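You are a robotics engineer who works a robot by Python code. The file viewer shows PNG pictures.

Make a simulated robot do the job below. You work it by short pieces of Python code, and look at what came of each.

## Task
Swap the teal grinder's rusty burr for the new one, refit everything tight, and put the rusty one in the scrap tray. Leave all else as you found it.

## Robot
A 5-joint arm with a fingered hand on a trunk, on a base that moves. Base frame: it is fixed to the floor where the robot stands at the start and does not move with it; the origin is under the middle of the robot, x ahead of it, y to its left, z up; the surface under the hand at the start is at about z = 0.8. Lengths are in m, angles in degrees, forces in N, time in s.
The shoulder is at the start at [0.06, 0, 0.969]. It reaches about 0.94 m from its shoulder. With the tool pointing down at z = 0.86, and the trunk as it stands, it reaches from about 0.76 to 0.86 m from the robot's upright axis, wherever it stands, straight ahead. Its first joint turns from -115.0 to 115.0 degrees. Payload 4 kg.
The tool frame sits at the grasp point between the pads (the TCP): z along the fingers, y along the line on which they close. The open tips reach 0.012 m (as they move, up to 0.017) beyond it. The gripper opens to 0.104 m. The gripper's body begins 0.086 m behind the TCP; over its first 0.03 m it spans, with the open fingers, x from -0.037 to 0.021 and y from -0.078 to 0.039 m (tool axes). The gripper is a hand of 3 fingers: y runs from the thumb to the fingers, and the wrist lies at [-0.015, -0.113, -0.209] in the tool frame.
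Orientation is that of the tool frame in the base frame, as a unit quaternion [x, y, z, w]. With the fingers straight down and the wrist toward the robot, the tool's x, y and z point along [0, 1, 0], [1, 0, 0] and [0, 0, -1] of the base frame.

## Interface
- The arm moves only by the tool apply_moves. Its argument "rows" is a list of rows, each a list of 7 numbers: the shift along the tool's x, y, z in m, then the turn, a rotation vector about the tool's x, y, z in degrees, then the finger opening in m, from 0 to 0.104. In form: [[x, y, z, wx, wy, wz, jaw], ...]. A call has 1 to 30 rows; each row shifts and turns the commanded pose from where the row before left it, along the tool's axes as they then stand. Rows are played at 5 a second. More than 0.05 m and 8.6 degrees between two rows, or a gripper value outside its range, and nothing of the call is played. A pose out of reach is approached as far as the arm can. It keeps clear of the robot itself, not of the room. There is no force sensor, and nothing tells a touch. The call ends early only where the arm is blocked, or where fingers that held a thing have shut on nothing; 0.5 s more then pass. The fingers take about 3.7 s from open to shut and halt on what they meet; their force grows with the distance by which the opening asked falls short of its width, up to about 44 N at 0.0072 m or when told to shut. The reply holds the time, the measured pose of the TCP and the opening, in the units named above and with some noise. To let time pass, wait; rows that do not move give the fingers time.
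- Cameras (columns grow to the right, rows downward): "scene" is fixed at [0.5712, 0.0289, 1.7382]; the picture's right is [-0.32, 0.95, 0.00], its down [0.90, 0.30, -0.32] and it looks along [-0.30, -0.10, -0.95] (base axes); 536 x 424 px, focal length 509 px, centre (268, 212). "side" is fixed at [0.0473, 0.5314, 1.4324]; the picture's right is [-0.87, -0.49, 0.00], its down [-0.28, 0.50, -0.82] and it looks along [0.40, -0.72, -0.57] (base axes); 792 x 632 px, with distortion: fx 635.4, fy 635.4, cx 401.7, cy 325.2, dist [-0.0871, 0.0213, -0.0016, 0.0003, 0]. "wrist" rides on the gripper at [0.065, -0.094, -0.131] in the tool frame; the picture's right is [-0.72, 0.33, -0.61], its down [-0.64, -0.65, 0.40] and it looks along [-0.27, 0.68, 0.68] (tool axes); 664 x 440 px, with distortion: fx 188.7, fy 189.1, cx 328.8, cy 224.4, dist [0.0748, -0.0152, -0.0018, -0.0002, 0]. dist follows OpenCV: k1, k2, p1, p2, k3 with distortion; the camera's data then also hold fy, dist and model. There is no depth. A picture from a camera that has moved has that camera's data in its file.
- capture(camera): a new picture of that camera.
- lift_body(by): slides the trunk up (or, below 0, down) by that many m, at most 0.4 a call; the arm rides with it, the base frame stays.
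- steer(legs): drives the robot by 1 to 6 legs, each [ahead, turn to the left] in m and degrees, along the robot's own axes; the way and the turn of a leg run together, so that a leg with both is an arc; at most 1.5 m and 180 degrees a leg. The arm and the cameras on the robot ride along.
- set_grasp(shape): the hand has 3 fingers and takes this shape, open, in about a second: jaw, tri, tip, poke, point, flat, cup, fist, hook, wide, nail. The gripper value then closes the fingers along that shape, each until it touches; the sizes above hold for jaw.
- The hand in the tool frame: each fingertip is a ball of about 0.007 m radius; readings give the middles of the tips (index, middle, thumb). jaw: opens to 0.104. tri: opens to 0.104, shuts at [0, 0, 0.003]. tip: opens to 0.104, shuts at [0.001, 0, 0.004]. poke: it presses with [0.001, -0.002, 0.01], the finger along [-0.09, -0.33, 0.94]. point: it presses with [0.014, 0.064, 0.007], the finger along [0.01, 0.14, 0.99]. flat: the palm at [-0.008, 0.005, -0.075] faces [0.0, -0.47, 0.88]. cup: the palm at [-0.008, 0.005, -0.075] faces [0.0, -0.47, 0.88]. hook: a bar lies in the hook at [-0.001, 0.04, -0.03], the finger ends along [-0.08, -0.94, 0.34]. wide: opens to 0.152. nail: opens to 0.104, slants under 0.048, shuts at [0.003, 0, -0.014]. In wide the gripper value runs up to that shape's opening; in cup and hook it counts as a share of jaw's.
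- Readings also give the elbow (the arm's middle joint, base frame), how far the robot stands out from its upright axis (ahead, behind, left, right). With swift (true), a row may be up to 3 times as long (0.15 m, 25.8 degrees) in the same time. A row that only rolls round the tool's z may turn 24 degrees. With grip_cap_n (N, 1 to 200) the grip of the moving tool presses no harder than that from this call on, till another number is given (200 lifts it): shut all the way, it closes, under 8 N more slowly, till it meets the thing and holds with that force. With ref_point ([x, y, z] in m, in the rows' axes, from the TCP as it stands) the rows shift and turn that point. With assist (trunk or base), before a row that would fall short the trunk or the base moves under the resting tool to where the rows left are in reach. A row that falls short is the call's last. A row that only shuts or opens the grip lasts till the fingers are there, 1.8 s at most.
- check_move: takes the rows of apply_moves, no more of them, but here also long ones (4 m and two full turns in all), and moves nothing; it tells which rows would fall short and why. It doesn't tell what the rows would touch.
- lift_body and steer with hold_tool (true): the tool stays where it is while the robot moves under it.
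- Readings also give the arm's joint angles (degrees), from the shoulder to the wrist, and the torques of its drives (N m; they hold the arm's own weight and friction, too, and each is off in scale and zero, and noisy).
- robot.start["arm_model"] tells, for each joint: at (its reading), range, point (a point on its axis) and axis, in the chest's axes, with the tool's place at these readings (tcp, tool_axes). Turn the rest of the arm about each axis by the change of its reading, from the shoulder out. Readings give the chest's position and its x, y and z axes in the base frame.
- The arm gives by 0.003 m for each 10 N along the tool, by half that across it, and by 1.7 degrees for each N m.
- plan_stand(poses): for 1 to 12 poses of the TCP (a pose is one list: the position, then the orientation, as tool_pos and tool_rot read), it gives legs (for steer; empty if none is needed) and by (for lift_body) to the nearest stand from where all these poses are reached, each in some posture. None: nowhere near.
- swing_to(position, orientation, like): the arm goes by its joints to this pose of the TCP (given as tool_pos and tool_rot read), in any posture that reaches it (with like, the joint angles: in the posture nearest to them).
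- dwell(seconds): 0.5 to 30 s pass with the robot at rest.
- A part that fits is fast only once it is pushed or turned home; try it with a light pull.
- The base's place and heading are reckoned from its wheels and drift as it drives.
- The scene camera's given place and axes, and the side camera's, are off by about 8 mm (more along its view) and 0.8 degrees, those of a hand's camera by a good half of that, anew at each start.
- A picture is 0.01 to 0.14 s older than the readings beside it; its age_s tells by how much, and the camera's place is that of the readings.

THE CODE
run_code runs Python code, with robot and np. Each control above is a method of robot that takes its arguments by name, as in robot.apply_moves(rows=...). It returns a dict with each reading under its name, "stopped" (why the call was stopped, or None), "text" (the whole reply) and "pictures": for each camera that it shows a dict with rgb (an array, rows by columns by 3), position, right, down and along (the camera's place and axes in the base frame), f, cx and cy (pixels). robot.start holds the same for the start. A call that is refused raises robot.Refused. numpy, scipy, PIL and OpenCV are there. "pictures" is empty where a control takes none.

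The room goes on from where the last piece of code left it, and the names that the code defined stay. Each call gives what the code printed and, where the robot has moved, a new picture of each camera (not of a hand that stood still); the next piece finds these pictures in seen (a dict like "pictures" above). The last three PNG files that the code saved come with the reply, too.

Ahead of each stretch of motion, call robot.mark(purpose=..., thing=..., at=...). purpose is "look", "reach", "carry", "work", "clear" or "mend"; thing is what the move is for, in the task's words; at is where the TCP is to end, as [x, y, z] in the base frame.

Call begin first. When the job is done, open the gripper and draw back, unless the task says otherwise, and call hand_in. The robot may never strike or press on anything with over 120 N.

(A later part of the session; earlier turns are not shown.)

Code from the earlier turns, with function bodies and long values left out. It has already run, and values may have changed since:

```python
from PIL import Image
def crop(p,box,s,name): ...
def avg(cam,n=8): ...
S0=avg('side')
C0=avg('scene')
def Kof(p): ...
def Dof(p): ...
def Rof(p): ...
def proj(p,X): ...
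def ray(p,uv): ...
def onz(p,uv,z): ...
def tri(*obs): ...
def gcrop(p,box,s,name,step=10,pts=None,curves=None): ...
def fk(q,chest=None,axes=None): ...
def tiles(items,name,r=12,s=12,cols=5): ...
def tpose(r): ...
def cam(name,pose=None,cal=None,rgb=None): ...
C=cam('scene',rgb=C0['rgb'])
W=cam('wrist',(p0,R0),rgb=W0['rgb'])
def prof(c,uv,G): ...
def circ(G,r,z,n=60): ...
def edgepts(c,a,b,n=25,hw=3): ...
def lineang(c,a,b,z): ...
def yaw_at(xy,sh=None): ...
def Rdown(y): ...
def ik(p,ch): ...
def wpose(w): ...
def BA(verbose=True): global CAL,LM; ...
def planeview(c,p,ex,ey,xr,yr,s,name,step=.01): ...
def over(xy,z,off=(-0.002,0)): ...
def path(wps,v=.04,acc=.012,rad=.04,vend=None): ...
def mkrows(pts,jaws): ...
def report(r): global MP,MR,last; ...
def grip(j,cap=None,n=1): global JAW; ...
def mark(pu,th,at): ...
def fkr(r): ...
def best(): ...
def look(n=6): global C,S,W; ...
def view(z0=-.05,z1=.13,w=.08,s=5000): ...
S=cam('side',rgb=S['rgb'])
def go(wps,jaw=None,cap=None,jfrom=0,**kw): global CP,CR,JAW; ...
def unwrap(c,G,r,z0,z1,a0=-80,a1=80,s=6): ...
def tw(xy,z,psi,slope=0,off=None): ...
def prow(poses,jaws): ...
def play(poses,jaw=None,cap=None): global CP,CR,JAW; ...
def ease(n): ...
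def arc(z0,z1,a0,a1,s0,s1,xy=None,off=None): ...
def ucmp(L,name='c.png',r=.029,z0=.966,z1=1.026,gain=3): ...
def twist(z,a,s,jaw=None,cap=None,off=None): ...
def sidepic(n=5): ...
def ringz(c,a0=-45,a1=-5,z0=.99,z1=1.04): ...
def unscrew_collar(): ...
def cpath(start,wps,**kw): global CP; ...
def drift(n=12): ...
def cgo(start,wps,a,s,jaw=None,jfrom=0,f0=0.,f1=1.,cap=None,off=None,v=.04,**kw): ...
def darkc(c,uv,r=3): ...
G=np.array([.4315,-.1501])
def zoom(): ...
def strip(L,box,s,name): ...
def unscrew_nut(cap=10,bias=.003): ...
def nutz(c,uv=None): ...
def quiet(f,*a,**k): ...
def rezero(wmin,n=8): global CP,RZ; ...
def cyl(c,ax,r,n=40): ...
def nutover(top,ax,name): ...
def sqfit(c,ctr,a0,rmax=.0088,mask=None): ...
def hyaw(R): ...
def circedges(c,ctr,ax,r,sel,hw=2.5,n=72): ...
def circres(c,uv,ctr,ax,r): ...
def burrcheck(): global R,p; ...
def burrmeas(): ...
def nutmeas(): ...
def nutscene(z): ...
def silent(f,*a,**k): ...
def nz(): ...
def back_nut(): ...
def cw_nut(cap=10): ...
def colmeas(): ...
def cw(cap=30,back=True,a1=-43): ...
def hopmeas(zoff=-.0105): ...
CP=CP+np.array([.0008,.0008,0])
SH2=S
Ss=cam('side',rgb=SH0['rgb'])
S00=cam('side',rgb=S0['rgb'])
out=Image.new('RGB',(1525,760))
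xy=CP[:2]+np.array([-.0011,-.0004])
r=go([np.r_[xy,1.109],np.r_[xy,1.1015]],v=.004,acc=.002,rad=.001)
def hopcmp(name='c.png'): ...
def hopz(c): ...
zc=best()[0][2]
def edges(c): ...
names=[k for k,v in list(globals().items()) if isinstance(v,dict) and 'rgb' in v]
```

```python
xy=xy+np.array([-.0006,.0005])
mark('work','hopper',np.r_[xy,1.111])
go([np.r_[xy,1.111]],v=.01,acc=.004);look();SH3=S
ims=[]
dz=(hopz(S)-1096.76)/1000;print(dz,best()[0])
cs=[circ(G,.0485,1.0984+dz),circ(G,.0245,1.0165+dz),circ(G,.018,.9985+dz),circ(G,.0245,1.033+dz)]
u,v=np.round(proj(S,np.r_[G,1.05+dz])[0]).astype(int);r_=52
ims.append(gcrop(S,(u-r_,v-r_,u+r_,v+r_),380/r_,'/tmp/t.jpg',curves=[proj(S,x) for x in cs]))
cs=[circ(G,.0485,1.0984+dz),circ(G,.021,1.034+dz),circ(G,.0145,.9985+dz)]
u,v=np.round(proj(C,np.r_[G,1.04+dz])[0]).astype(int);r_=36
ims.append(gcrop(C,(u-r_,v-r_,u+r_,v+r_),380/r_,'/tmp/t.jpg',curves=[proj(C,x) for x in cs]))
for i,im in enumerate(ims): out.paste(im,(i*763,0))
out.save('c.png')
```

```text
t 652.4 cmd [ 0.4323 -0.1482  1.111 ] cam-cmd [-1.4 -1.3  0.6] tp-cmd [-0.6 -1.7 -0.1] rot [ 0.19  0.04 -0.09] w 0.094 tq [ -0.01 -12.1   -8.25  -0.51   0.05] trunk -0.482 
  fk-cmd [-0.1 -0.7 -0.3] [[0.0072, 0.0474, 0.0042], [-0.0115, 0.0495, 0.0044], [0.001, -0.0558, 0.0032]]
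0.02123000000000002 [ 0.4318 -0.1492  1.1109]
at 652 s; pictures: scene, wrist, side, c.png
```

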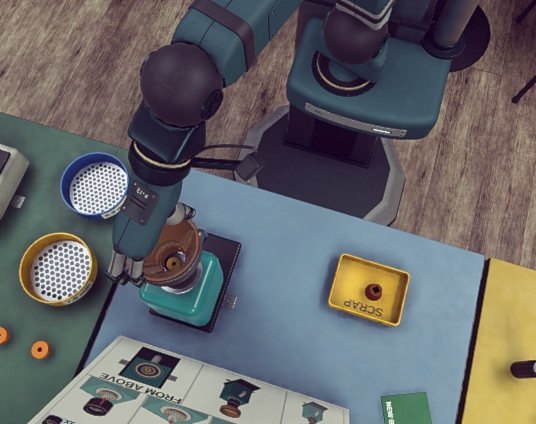

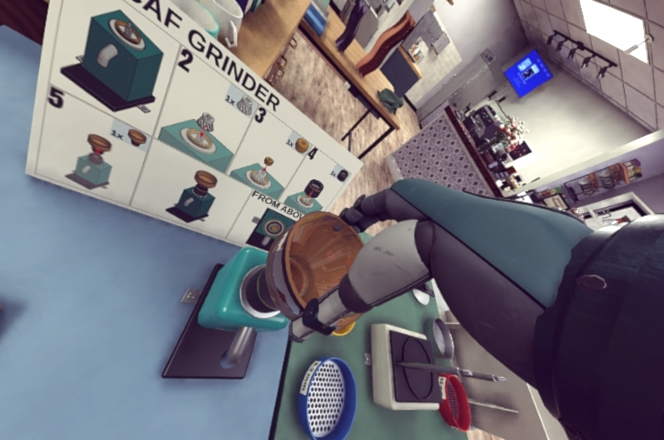

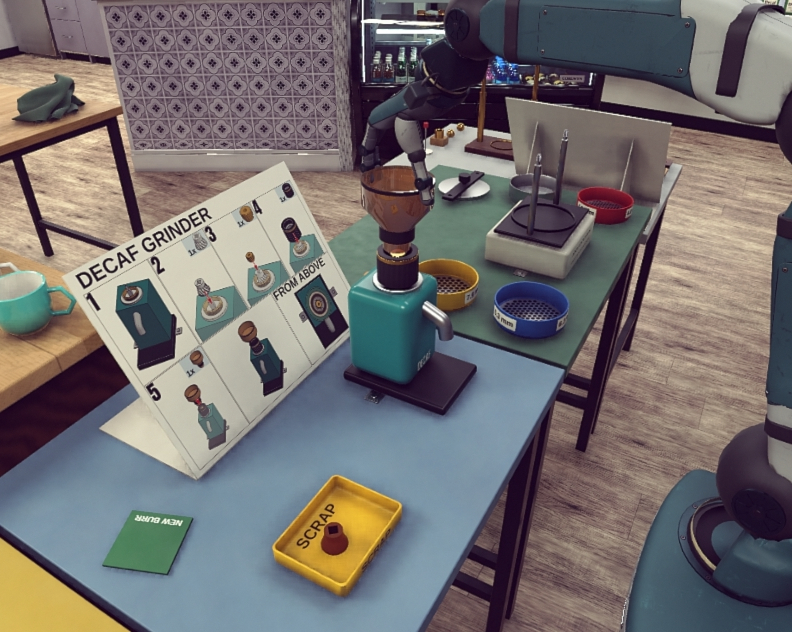

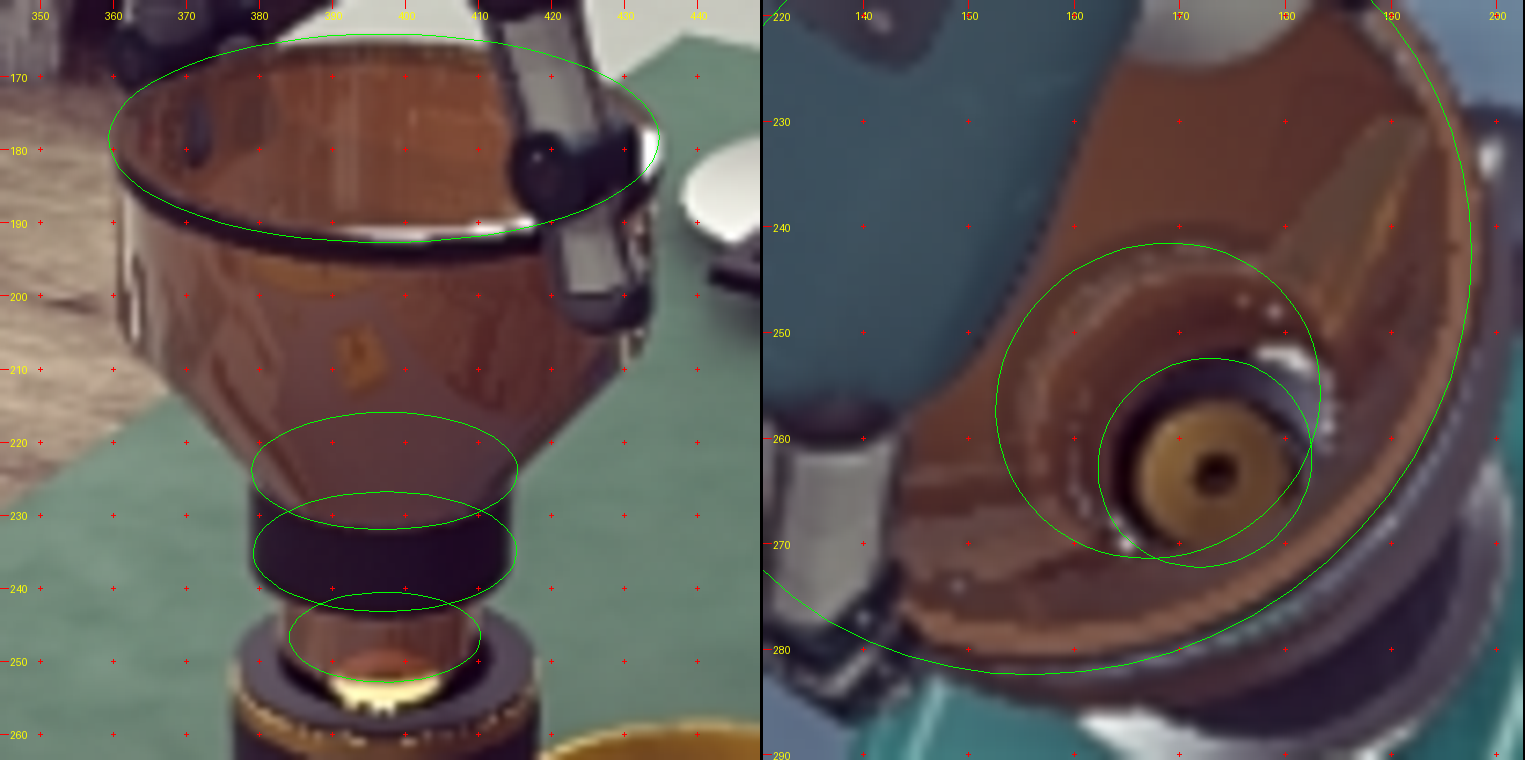

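```python
e=xy+np.array([-.0002,-.002]);f=xy+np.array([.0007,-.0001])
pts=[np.r_[xy*.4+e*.6,1.1105],np.r_[e,1.1095],np.r_[e,1.1075],np.r_[e,1.105],np.r_[e*.75+f*.25,1.1015],np.r_[e*.4+f*.6,1.0975],np.r_[f,1.0935],np.r_[f,1.0895],np.r_[f,1.0855],np.r_[f-[.0003,0],1.082],np.r_[f-[.0006,0],1.079],np.r_[f-[.0008,0],1.077]]
mark('work','hopper',pts[-1])
play([(q,Rdown(yaw_at(q))) for q in pts])
look();SP2=S;CP2=C;print(edges(S),hopz(S),'start',edges(S00),hopz(S00));hopcmp()
```

```text
t 655.3 cmd [ 0.4322 -0.1483  1.077 ] cam-cmd [ 0.8 -1.5 11. ] tp-cmd [ 0.  -0.9  9.4] rot [-0.27 -0.08 -0.07] w 0.0947 tq [ 0.82 -0.99  2.79  1.63 -0.21] trunk -0.482 
  fk-cmd [ 1.5 -1.1  9.1] [[0.0057, 0.0478, 0.0043], [-0.0115, 0.0495, 0.0044], [0.0016, -0.0539, 0.0026]]
[397.05  50.51 397.17  34.4 ] 1096.56 start [397.03  50.17 397.4   34.32] 1096.76
at 655 s; pictures: scene, wrist, side, c.png
```

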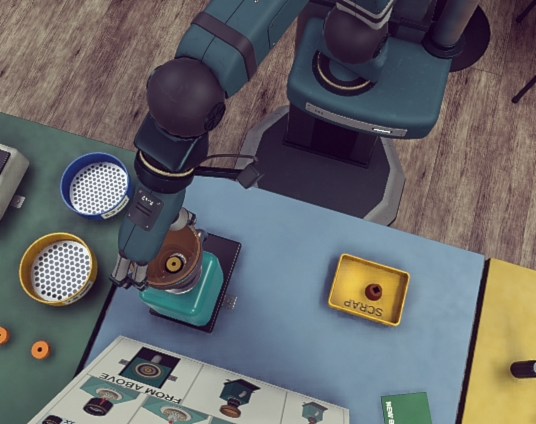

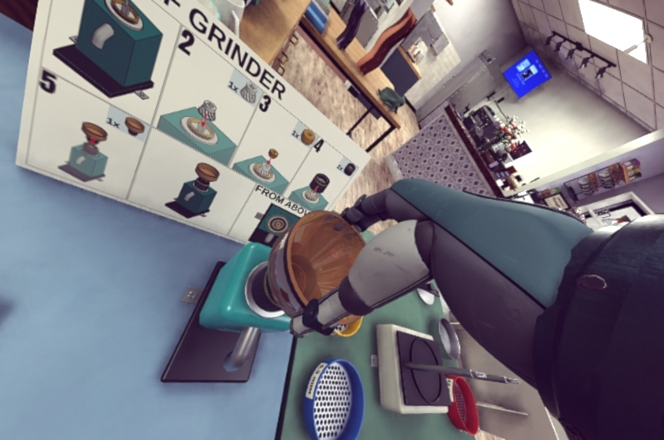

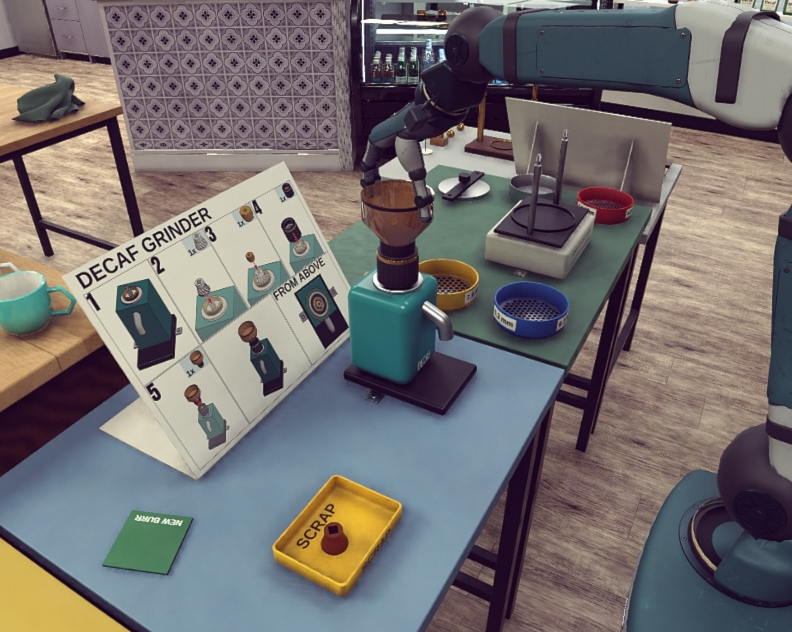

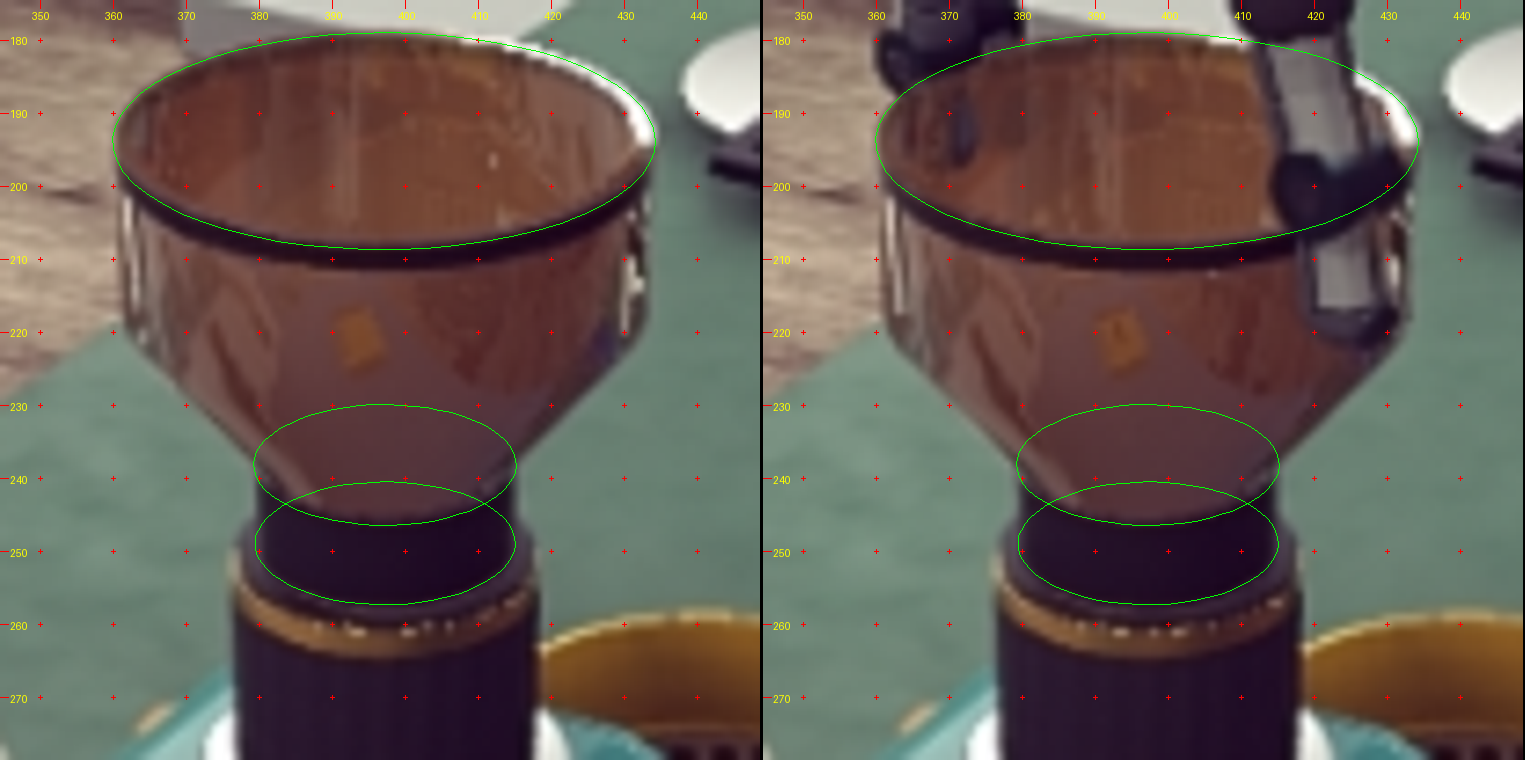

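```python
q=np.r_[CP[:2]+[.0006,.0004],1.0852]
mark('clear','hopper',q)
go([q],v=.004,acc=.004)
grip(.12)
look();print(edges(S),hopz(S),'start',edges(S00),hopz(S00),ringz(S));hopcmp()
```

```text
t 656.1 cmd [ 0.4328 -0.1479  1.0852] cam-cmd [-1.  -1.4  3.1] tp-cmd [-0.9 -0.6  2.2] rot [-0.02  0.01  0.01] w 0.0946 tq [ 0.26 -8.3  -4.57  0.35 -0.06] trunk -0.482 
  fk-cmd [ 0.1 -1.1  3.4] [[0.0063, 0.0488, 0.0033], [-0.0105, 0.049, 0.0034], [0.0016, -0.0539, 0.0026]]
t 657.4 cmd [ 0.4328 -0.1479  1.0852] cam-cmd [-1.3 -1.8  0.7] tp-cmd [-0.8 -1.2 -0.1] rot [ 0.22 -0.06 -0.02] w 0.1181 tq [  0.1  -12.21  -7.76  -0.48   0.03] trunk -0.482 
[[0.0057, 0.0631, 0.0007], [-0.0107, 0.068, -0.0007], [0.0008, -0.0675, -0.0031]]
[396.81  50.69 397.16  34.46] 1096.54 start [397.03  50.17 397.4   34.32] 1096.76 1007.71
at 657 s; pictures: scene, wrist, side, c.png
```

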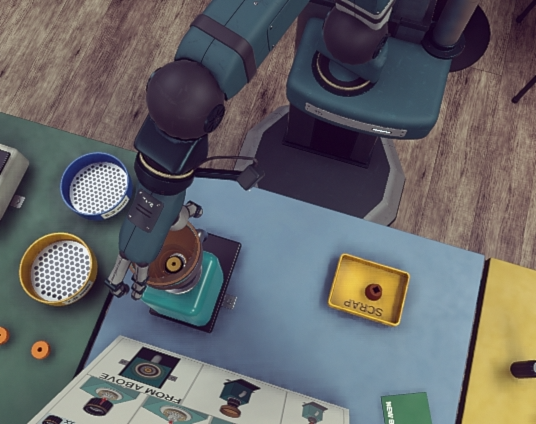

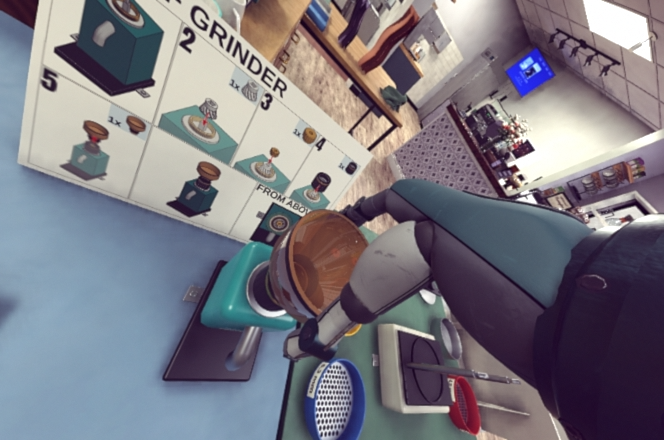

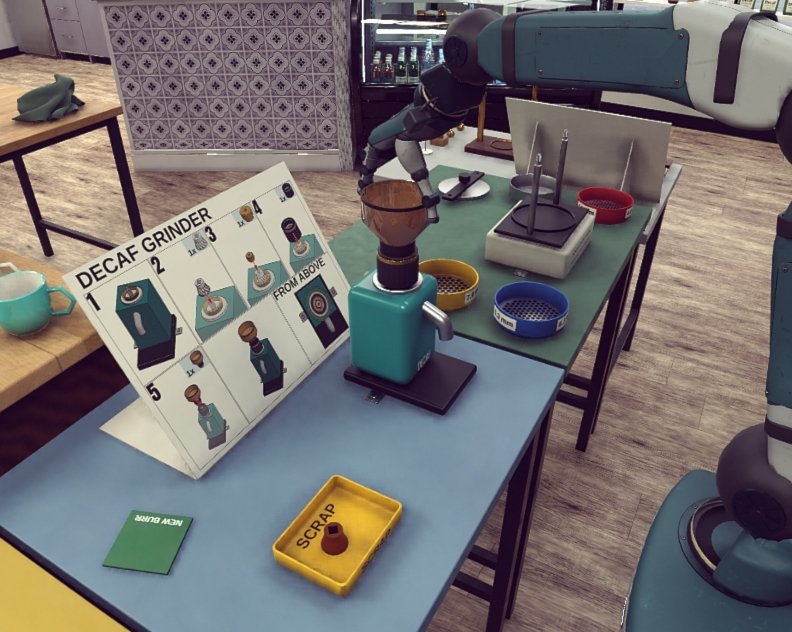

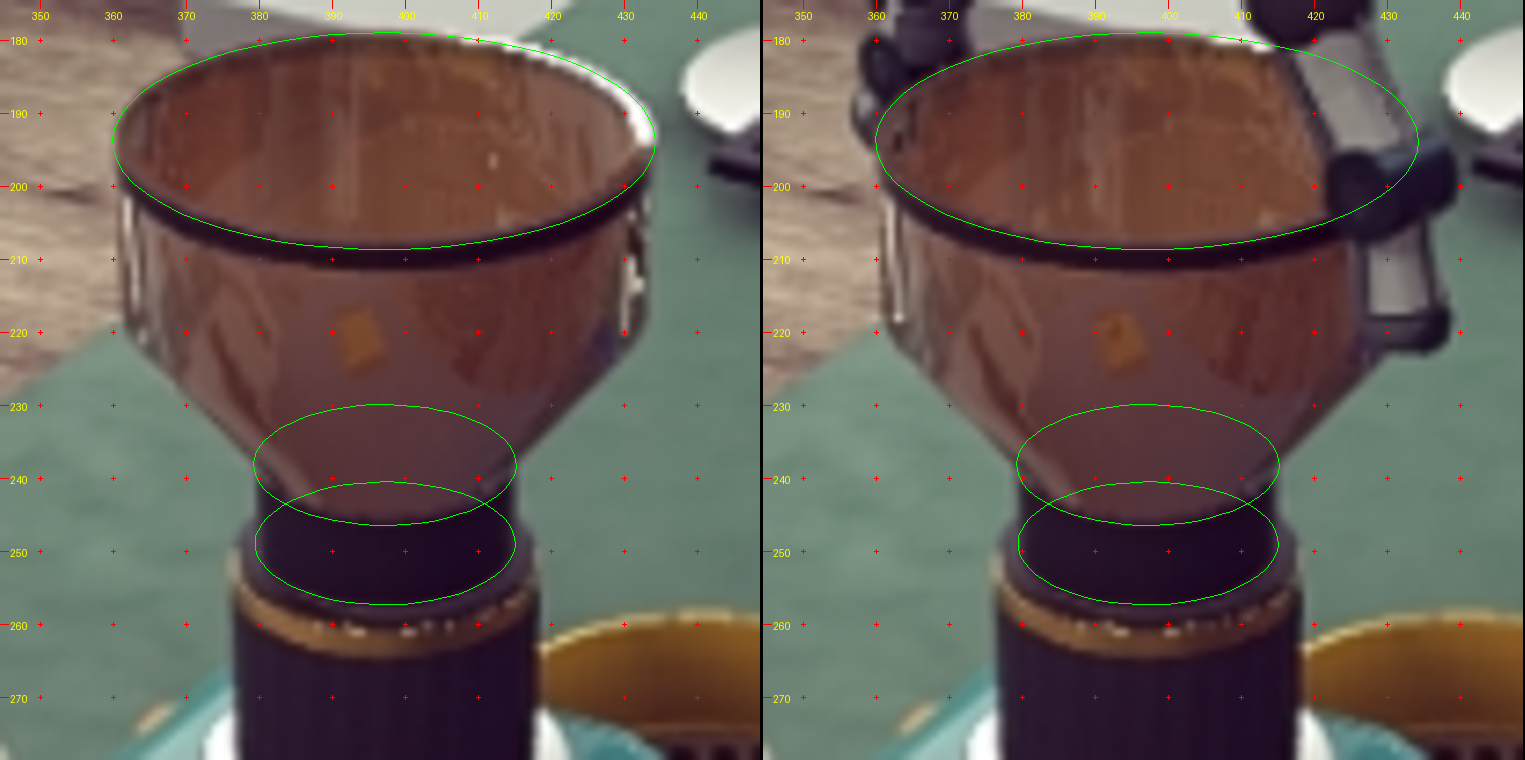

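```python
end=np.array([.385,-.02,1.19])
mark('clear','hopper',end)
go([np.r_[CP[:2],1.165],end],rad=.035)
look();print(edges(S),hopz(S),ringz(S))
strip([S0,S],(60,130,680,620),1.25,'a.png')
strip([C0,C],(0,120,536,424),1.45,'b.png')
hopcmp()
```

```text
t 659.7 cmd [ 0.385 -0.02   1.19 ] cam-cmd [-0.1 -2.5  1.2] tp-cmd [-1.3 -1.3  0.4] rot [-0.1   0.08  0.21] w 0.1159 tq [-0.46 -8.02 -7.65 -0.42  0.07] trunk -0.482 
  fk-cmd [-0.3 -1.2  0.5] [[0.0057, 0.0631, 0.0007], [-0.0107, 0.068, -0.0007], [0.0, -0.0675, -0.0029]]
[396.78  50.67 397.1   34.47] 1096.5 1007.7
at 660 s; pictures: scene, wrist, side, a.png, b.png, c.png
```

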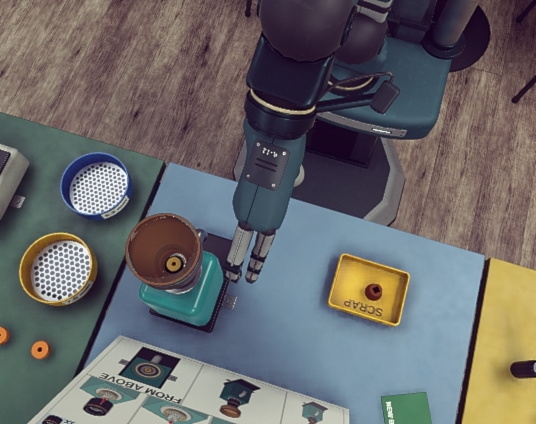

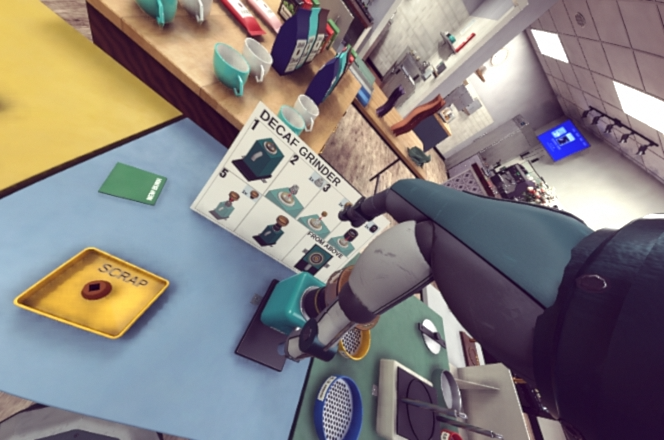

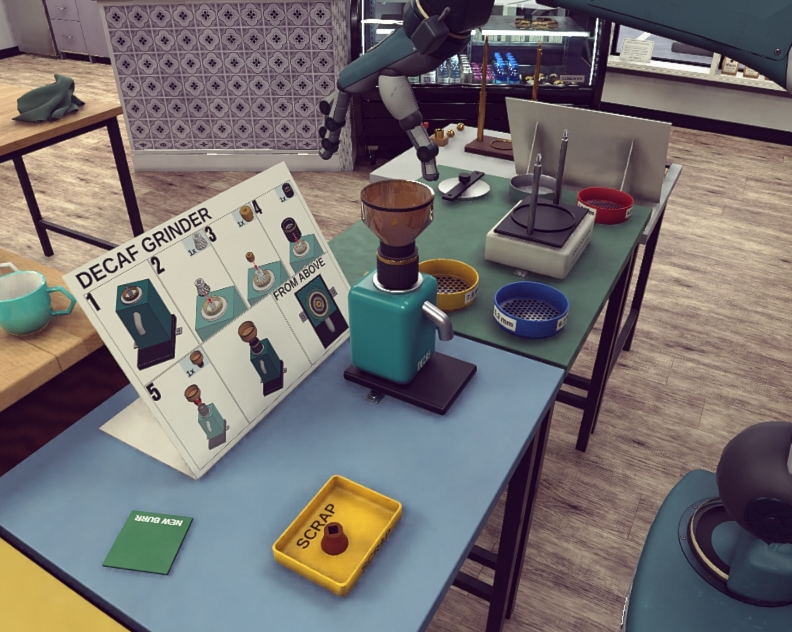

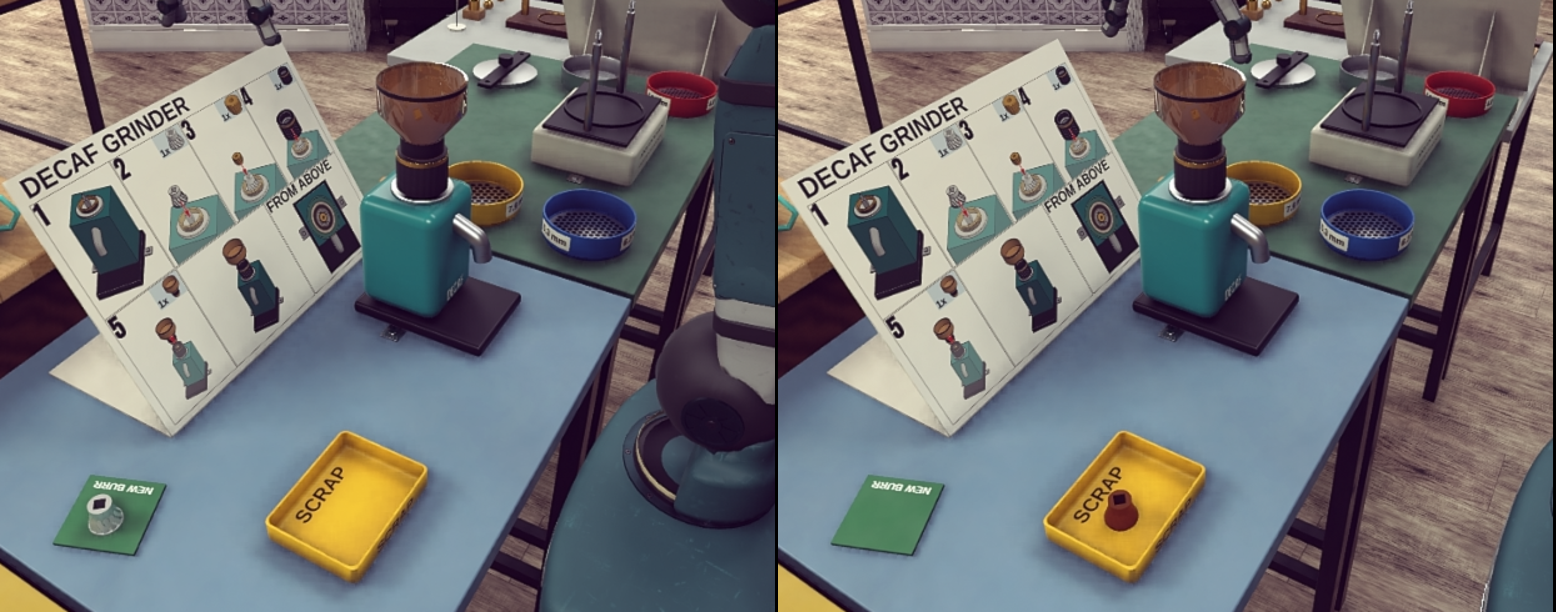

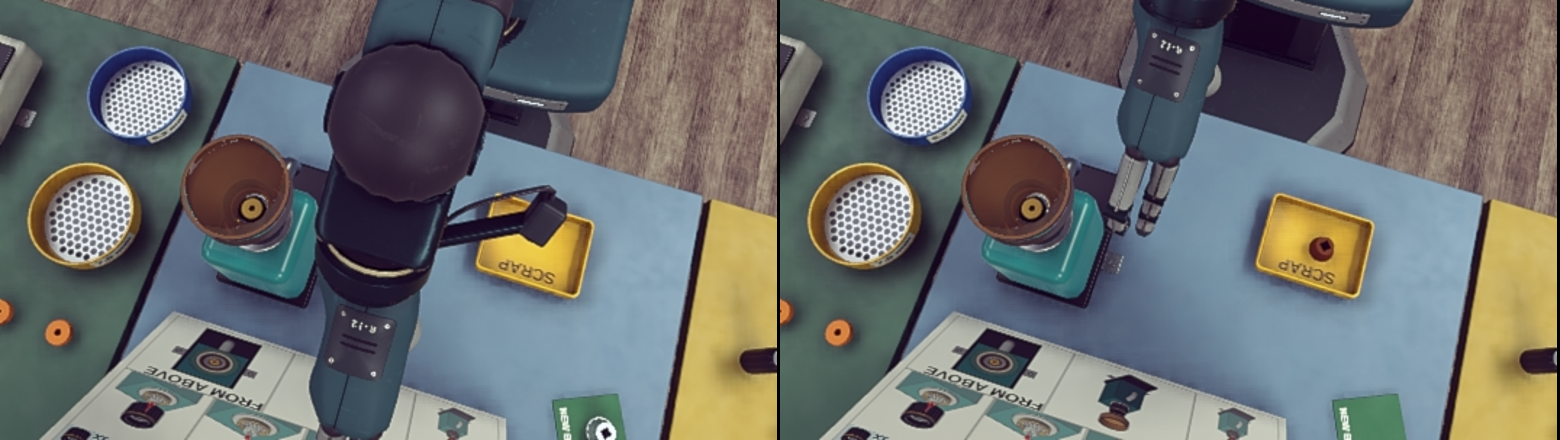

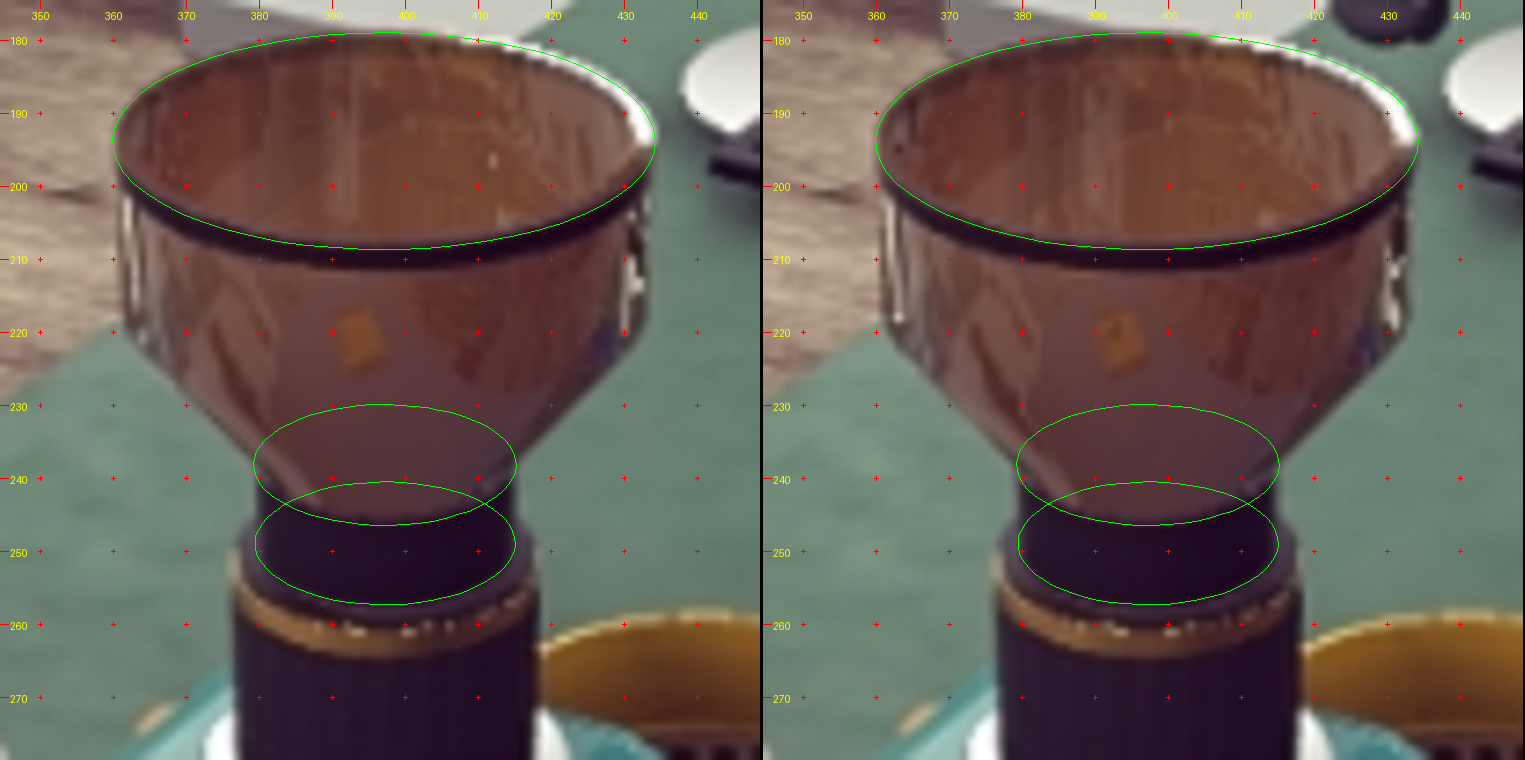

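Request:
hand_in()

```text
Handed in.
```

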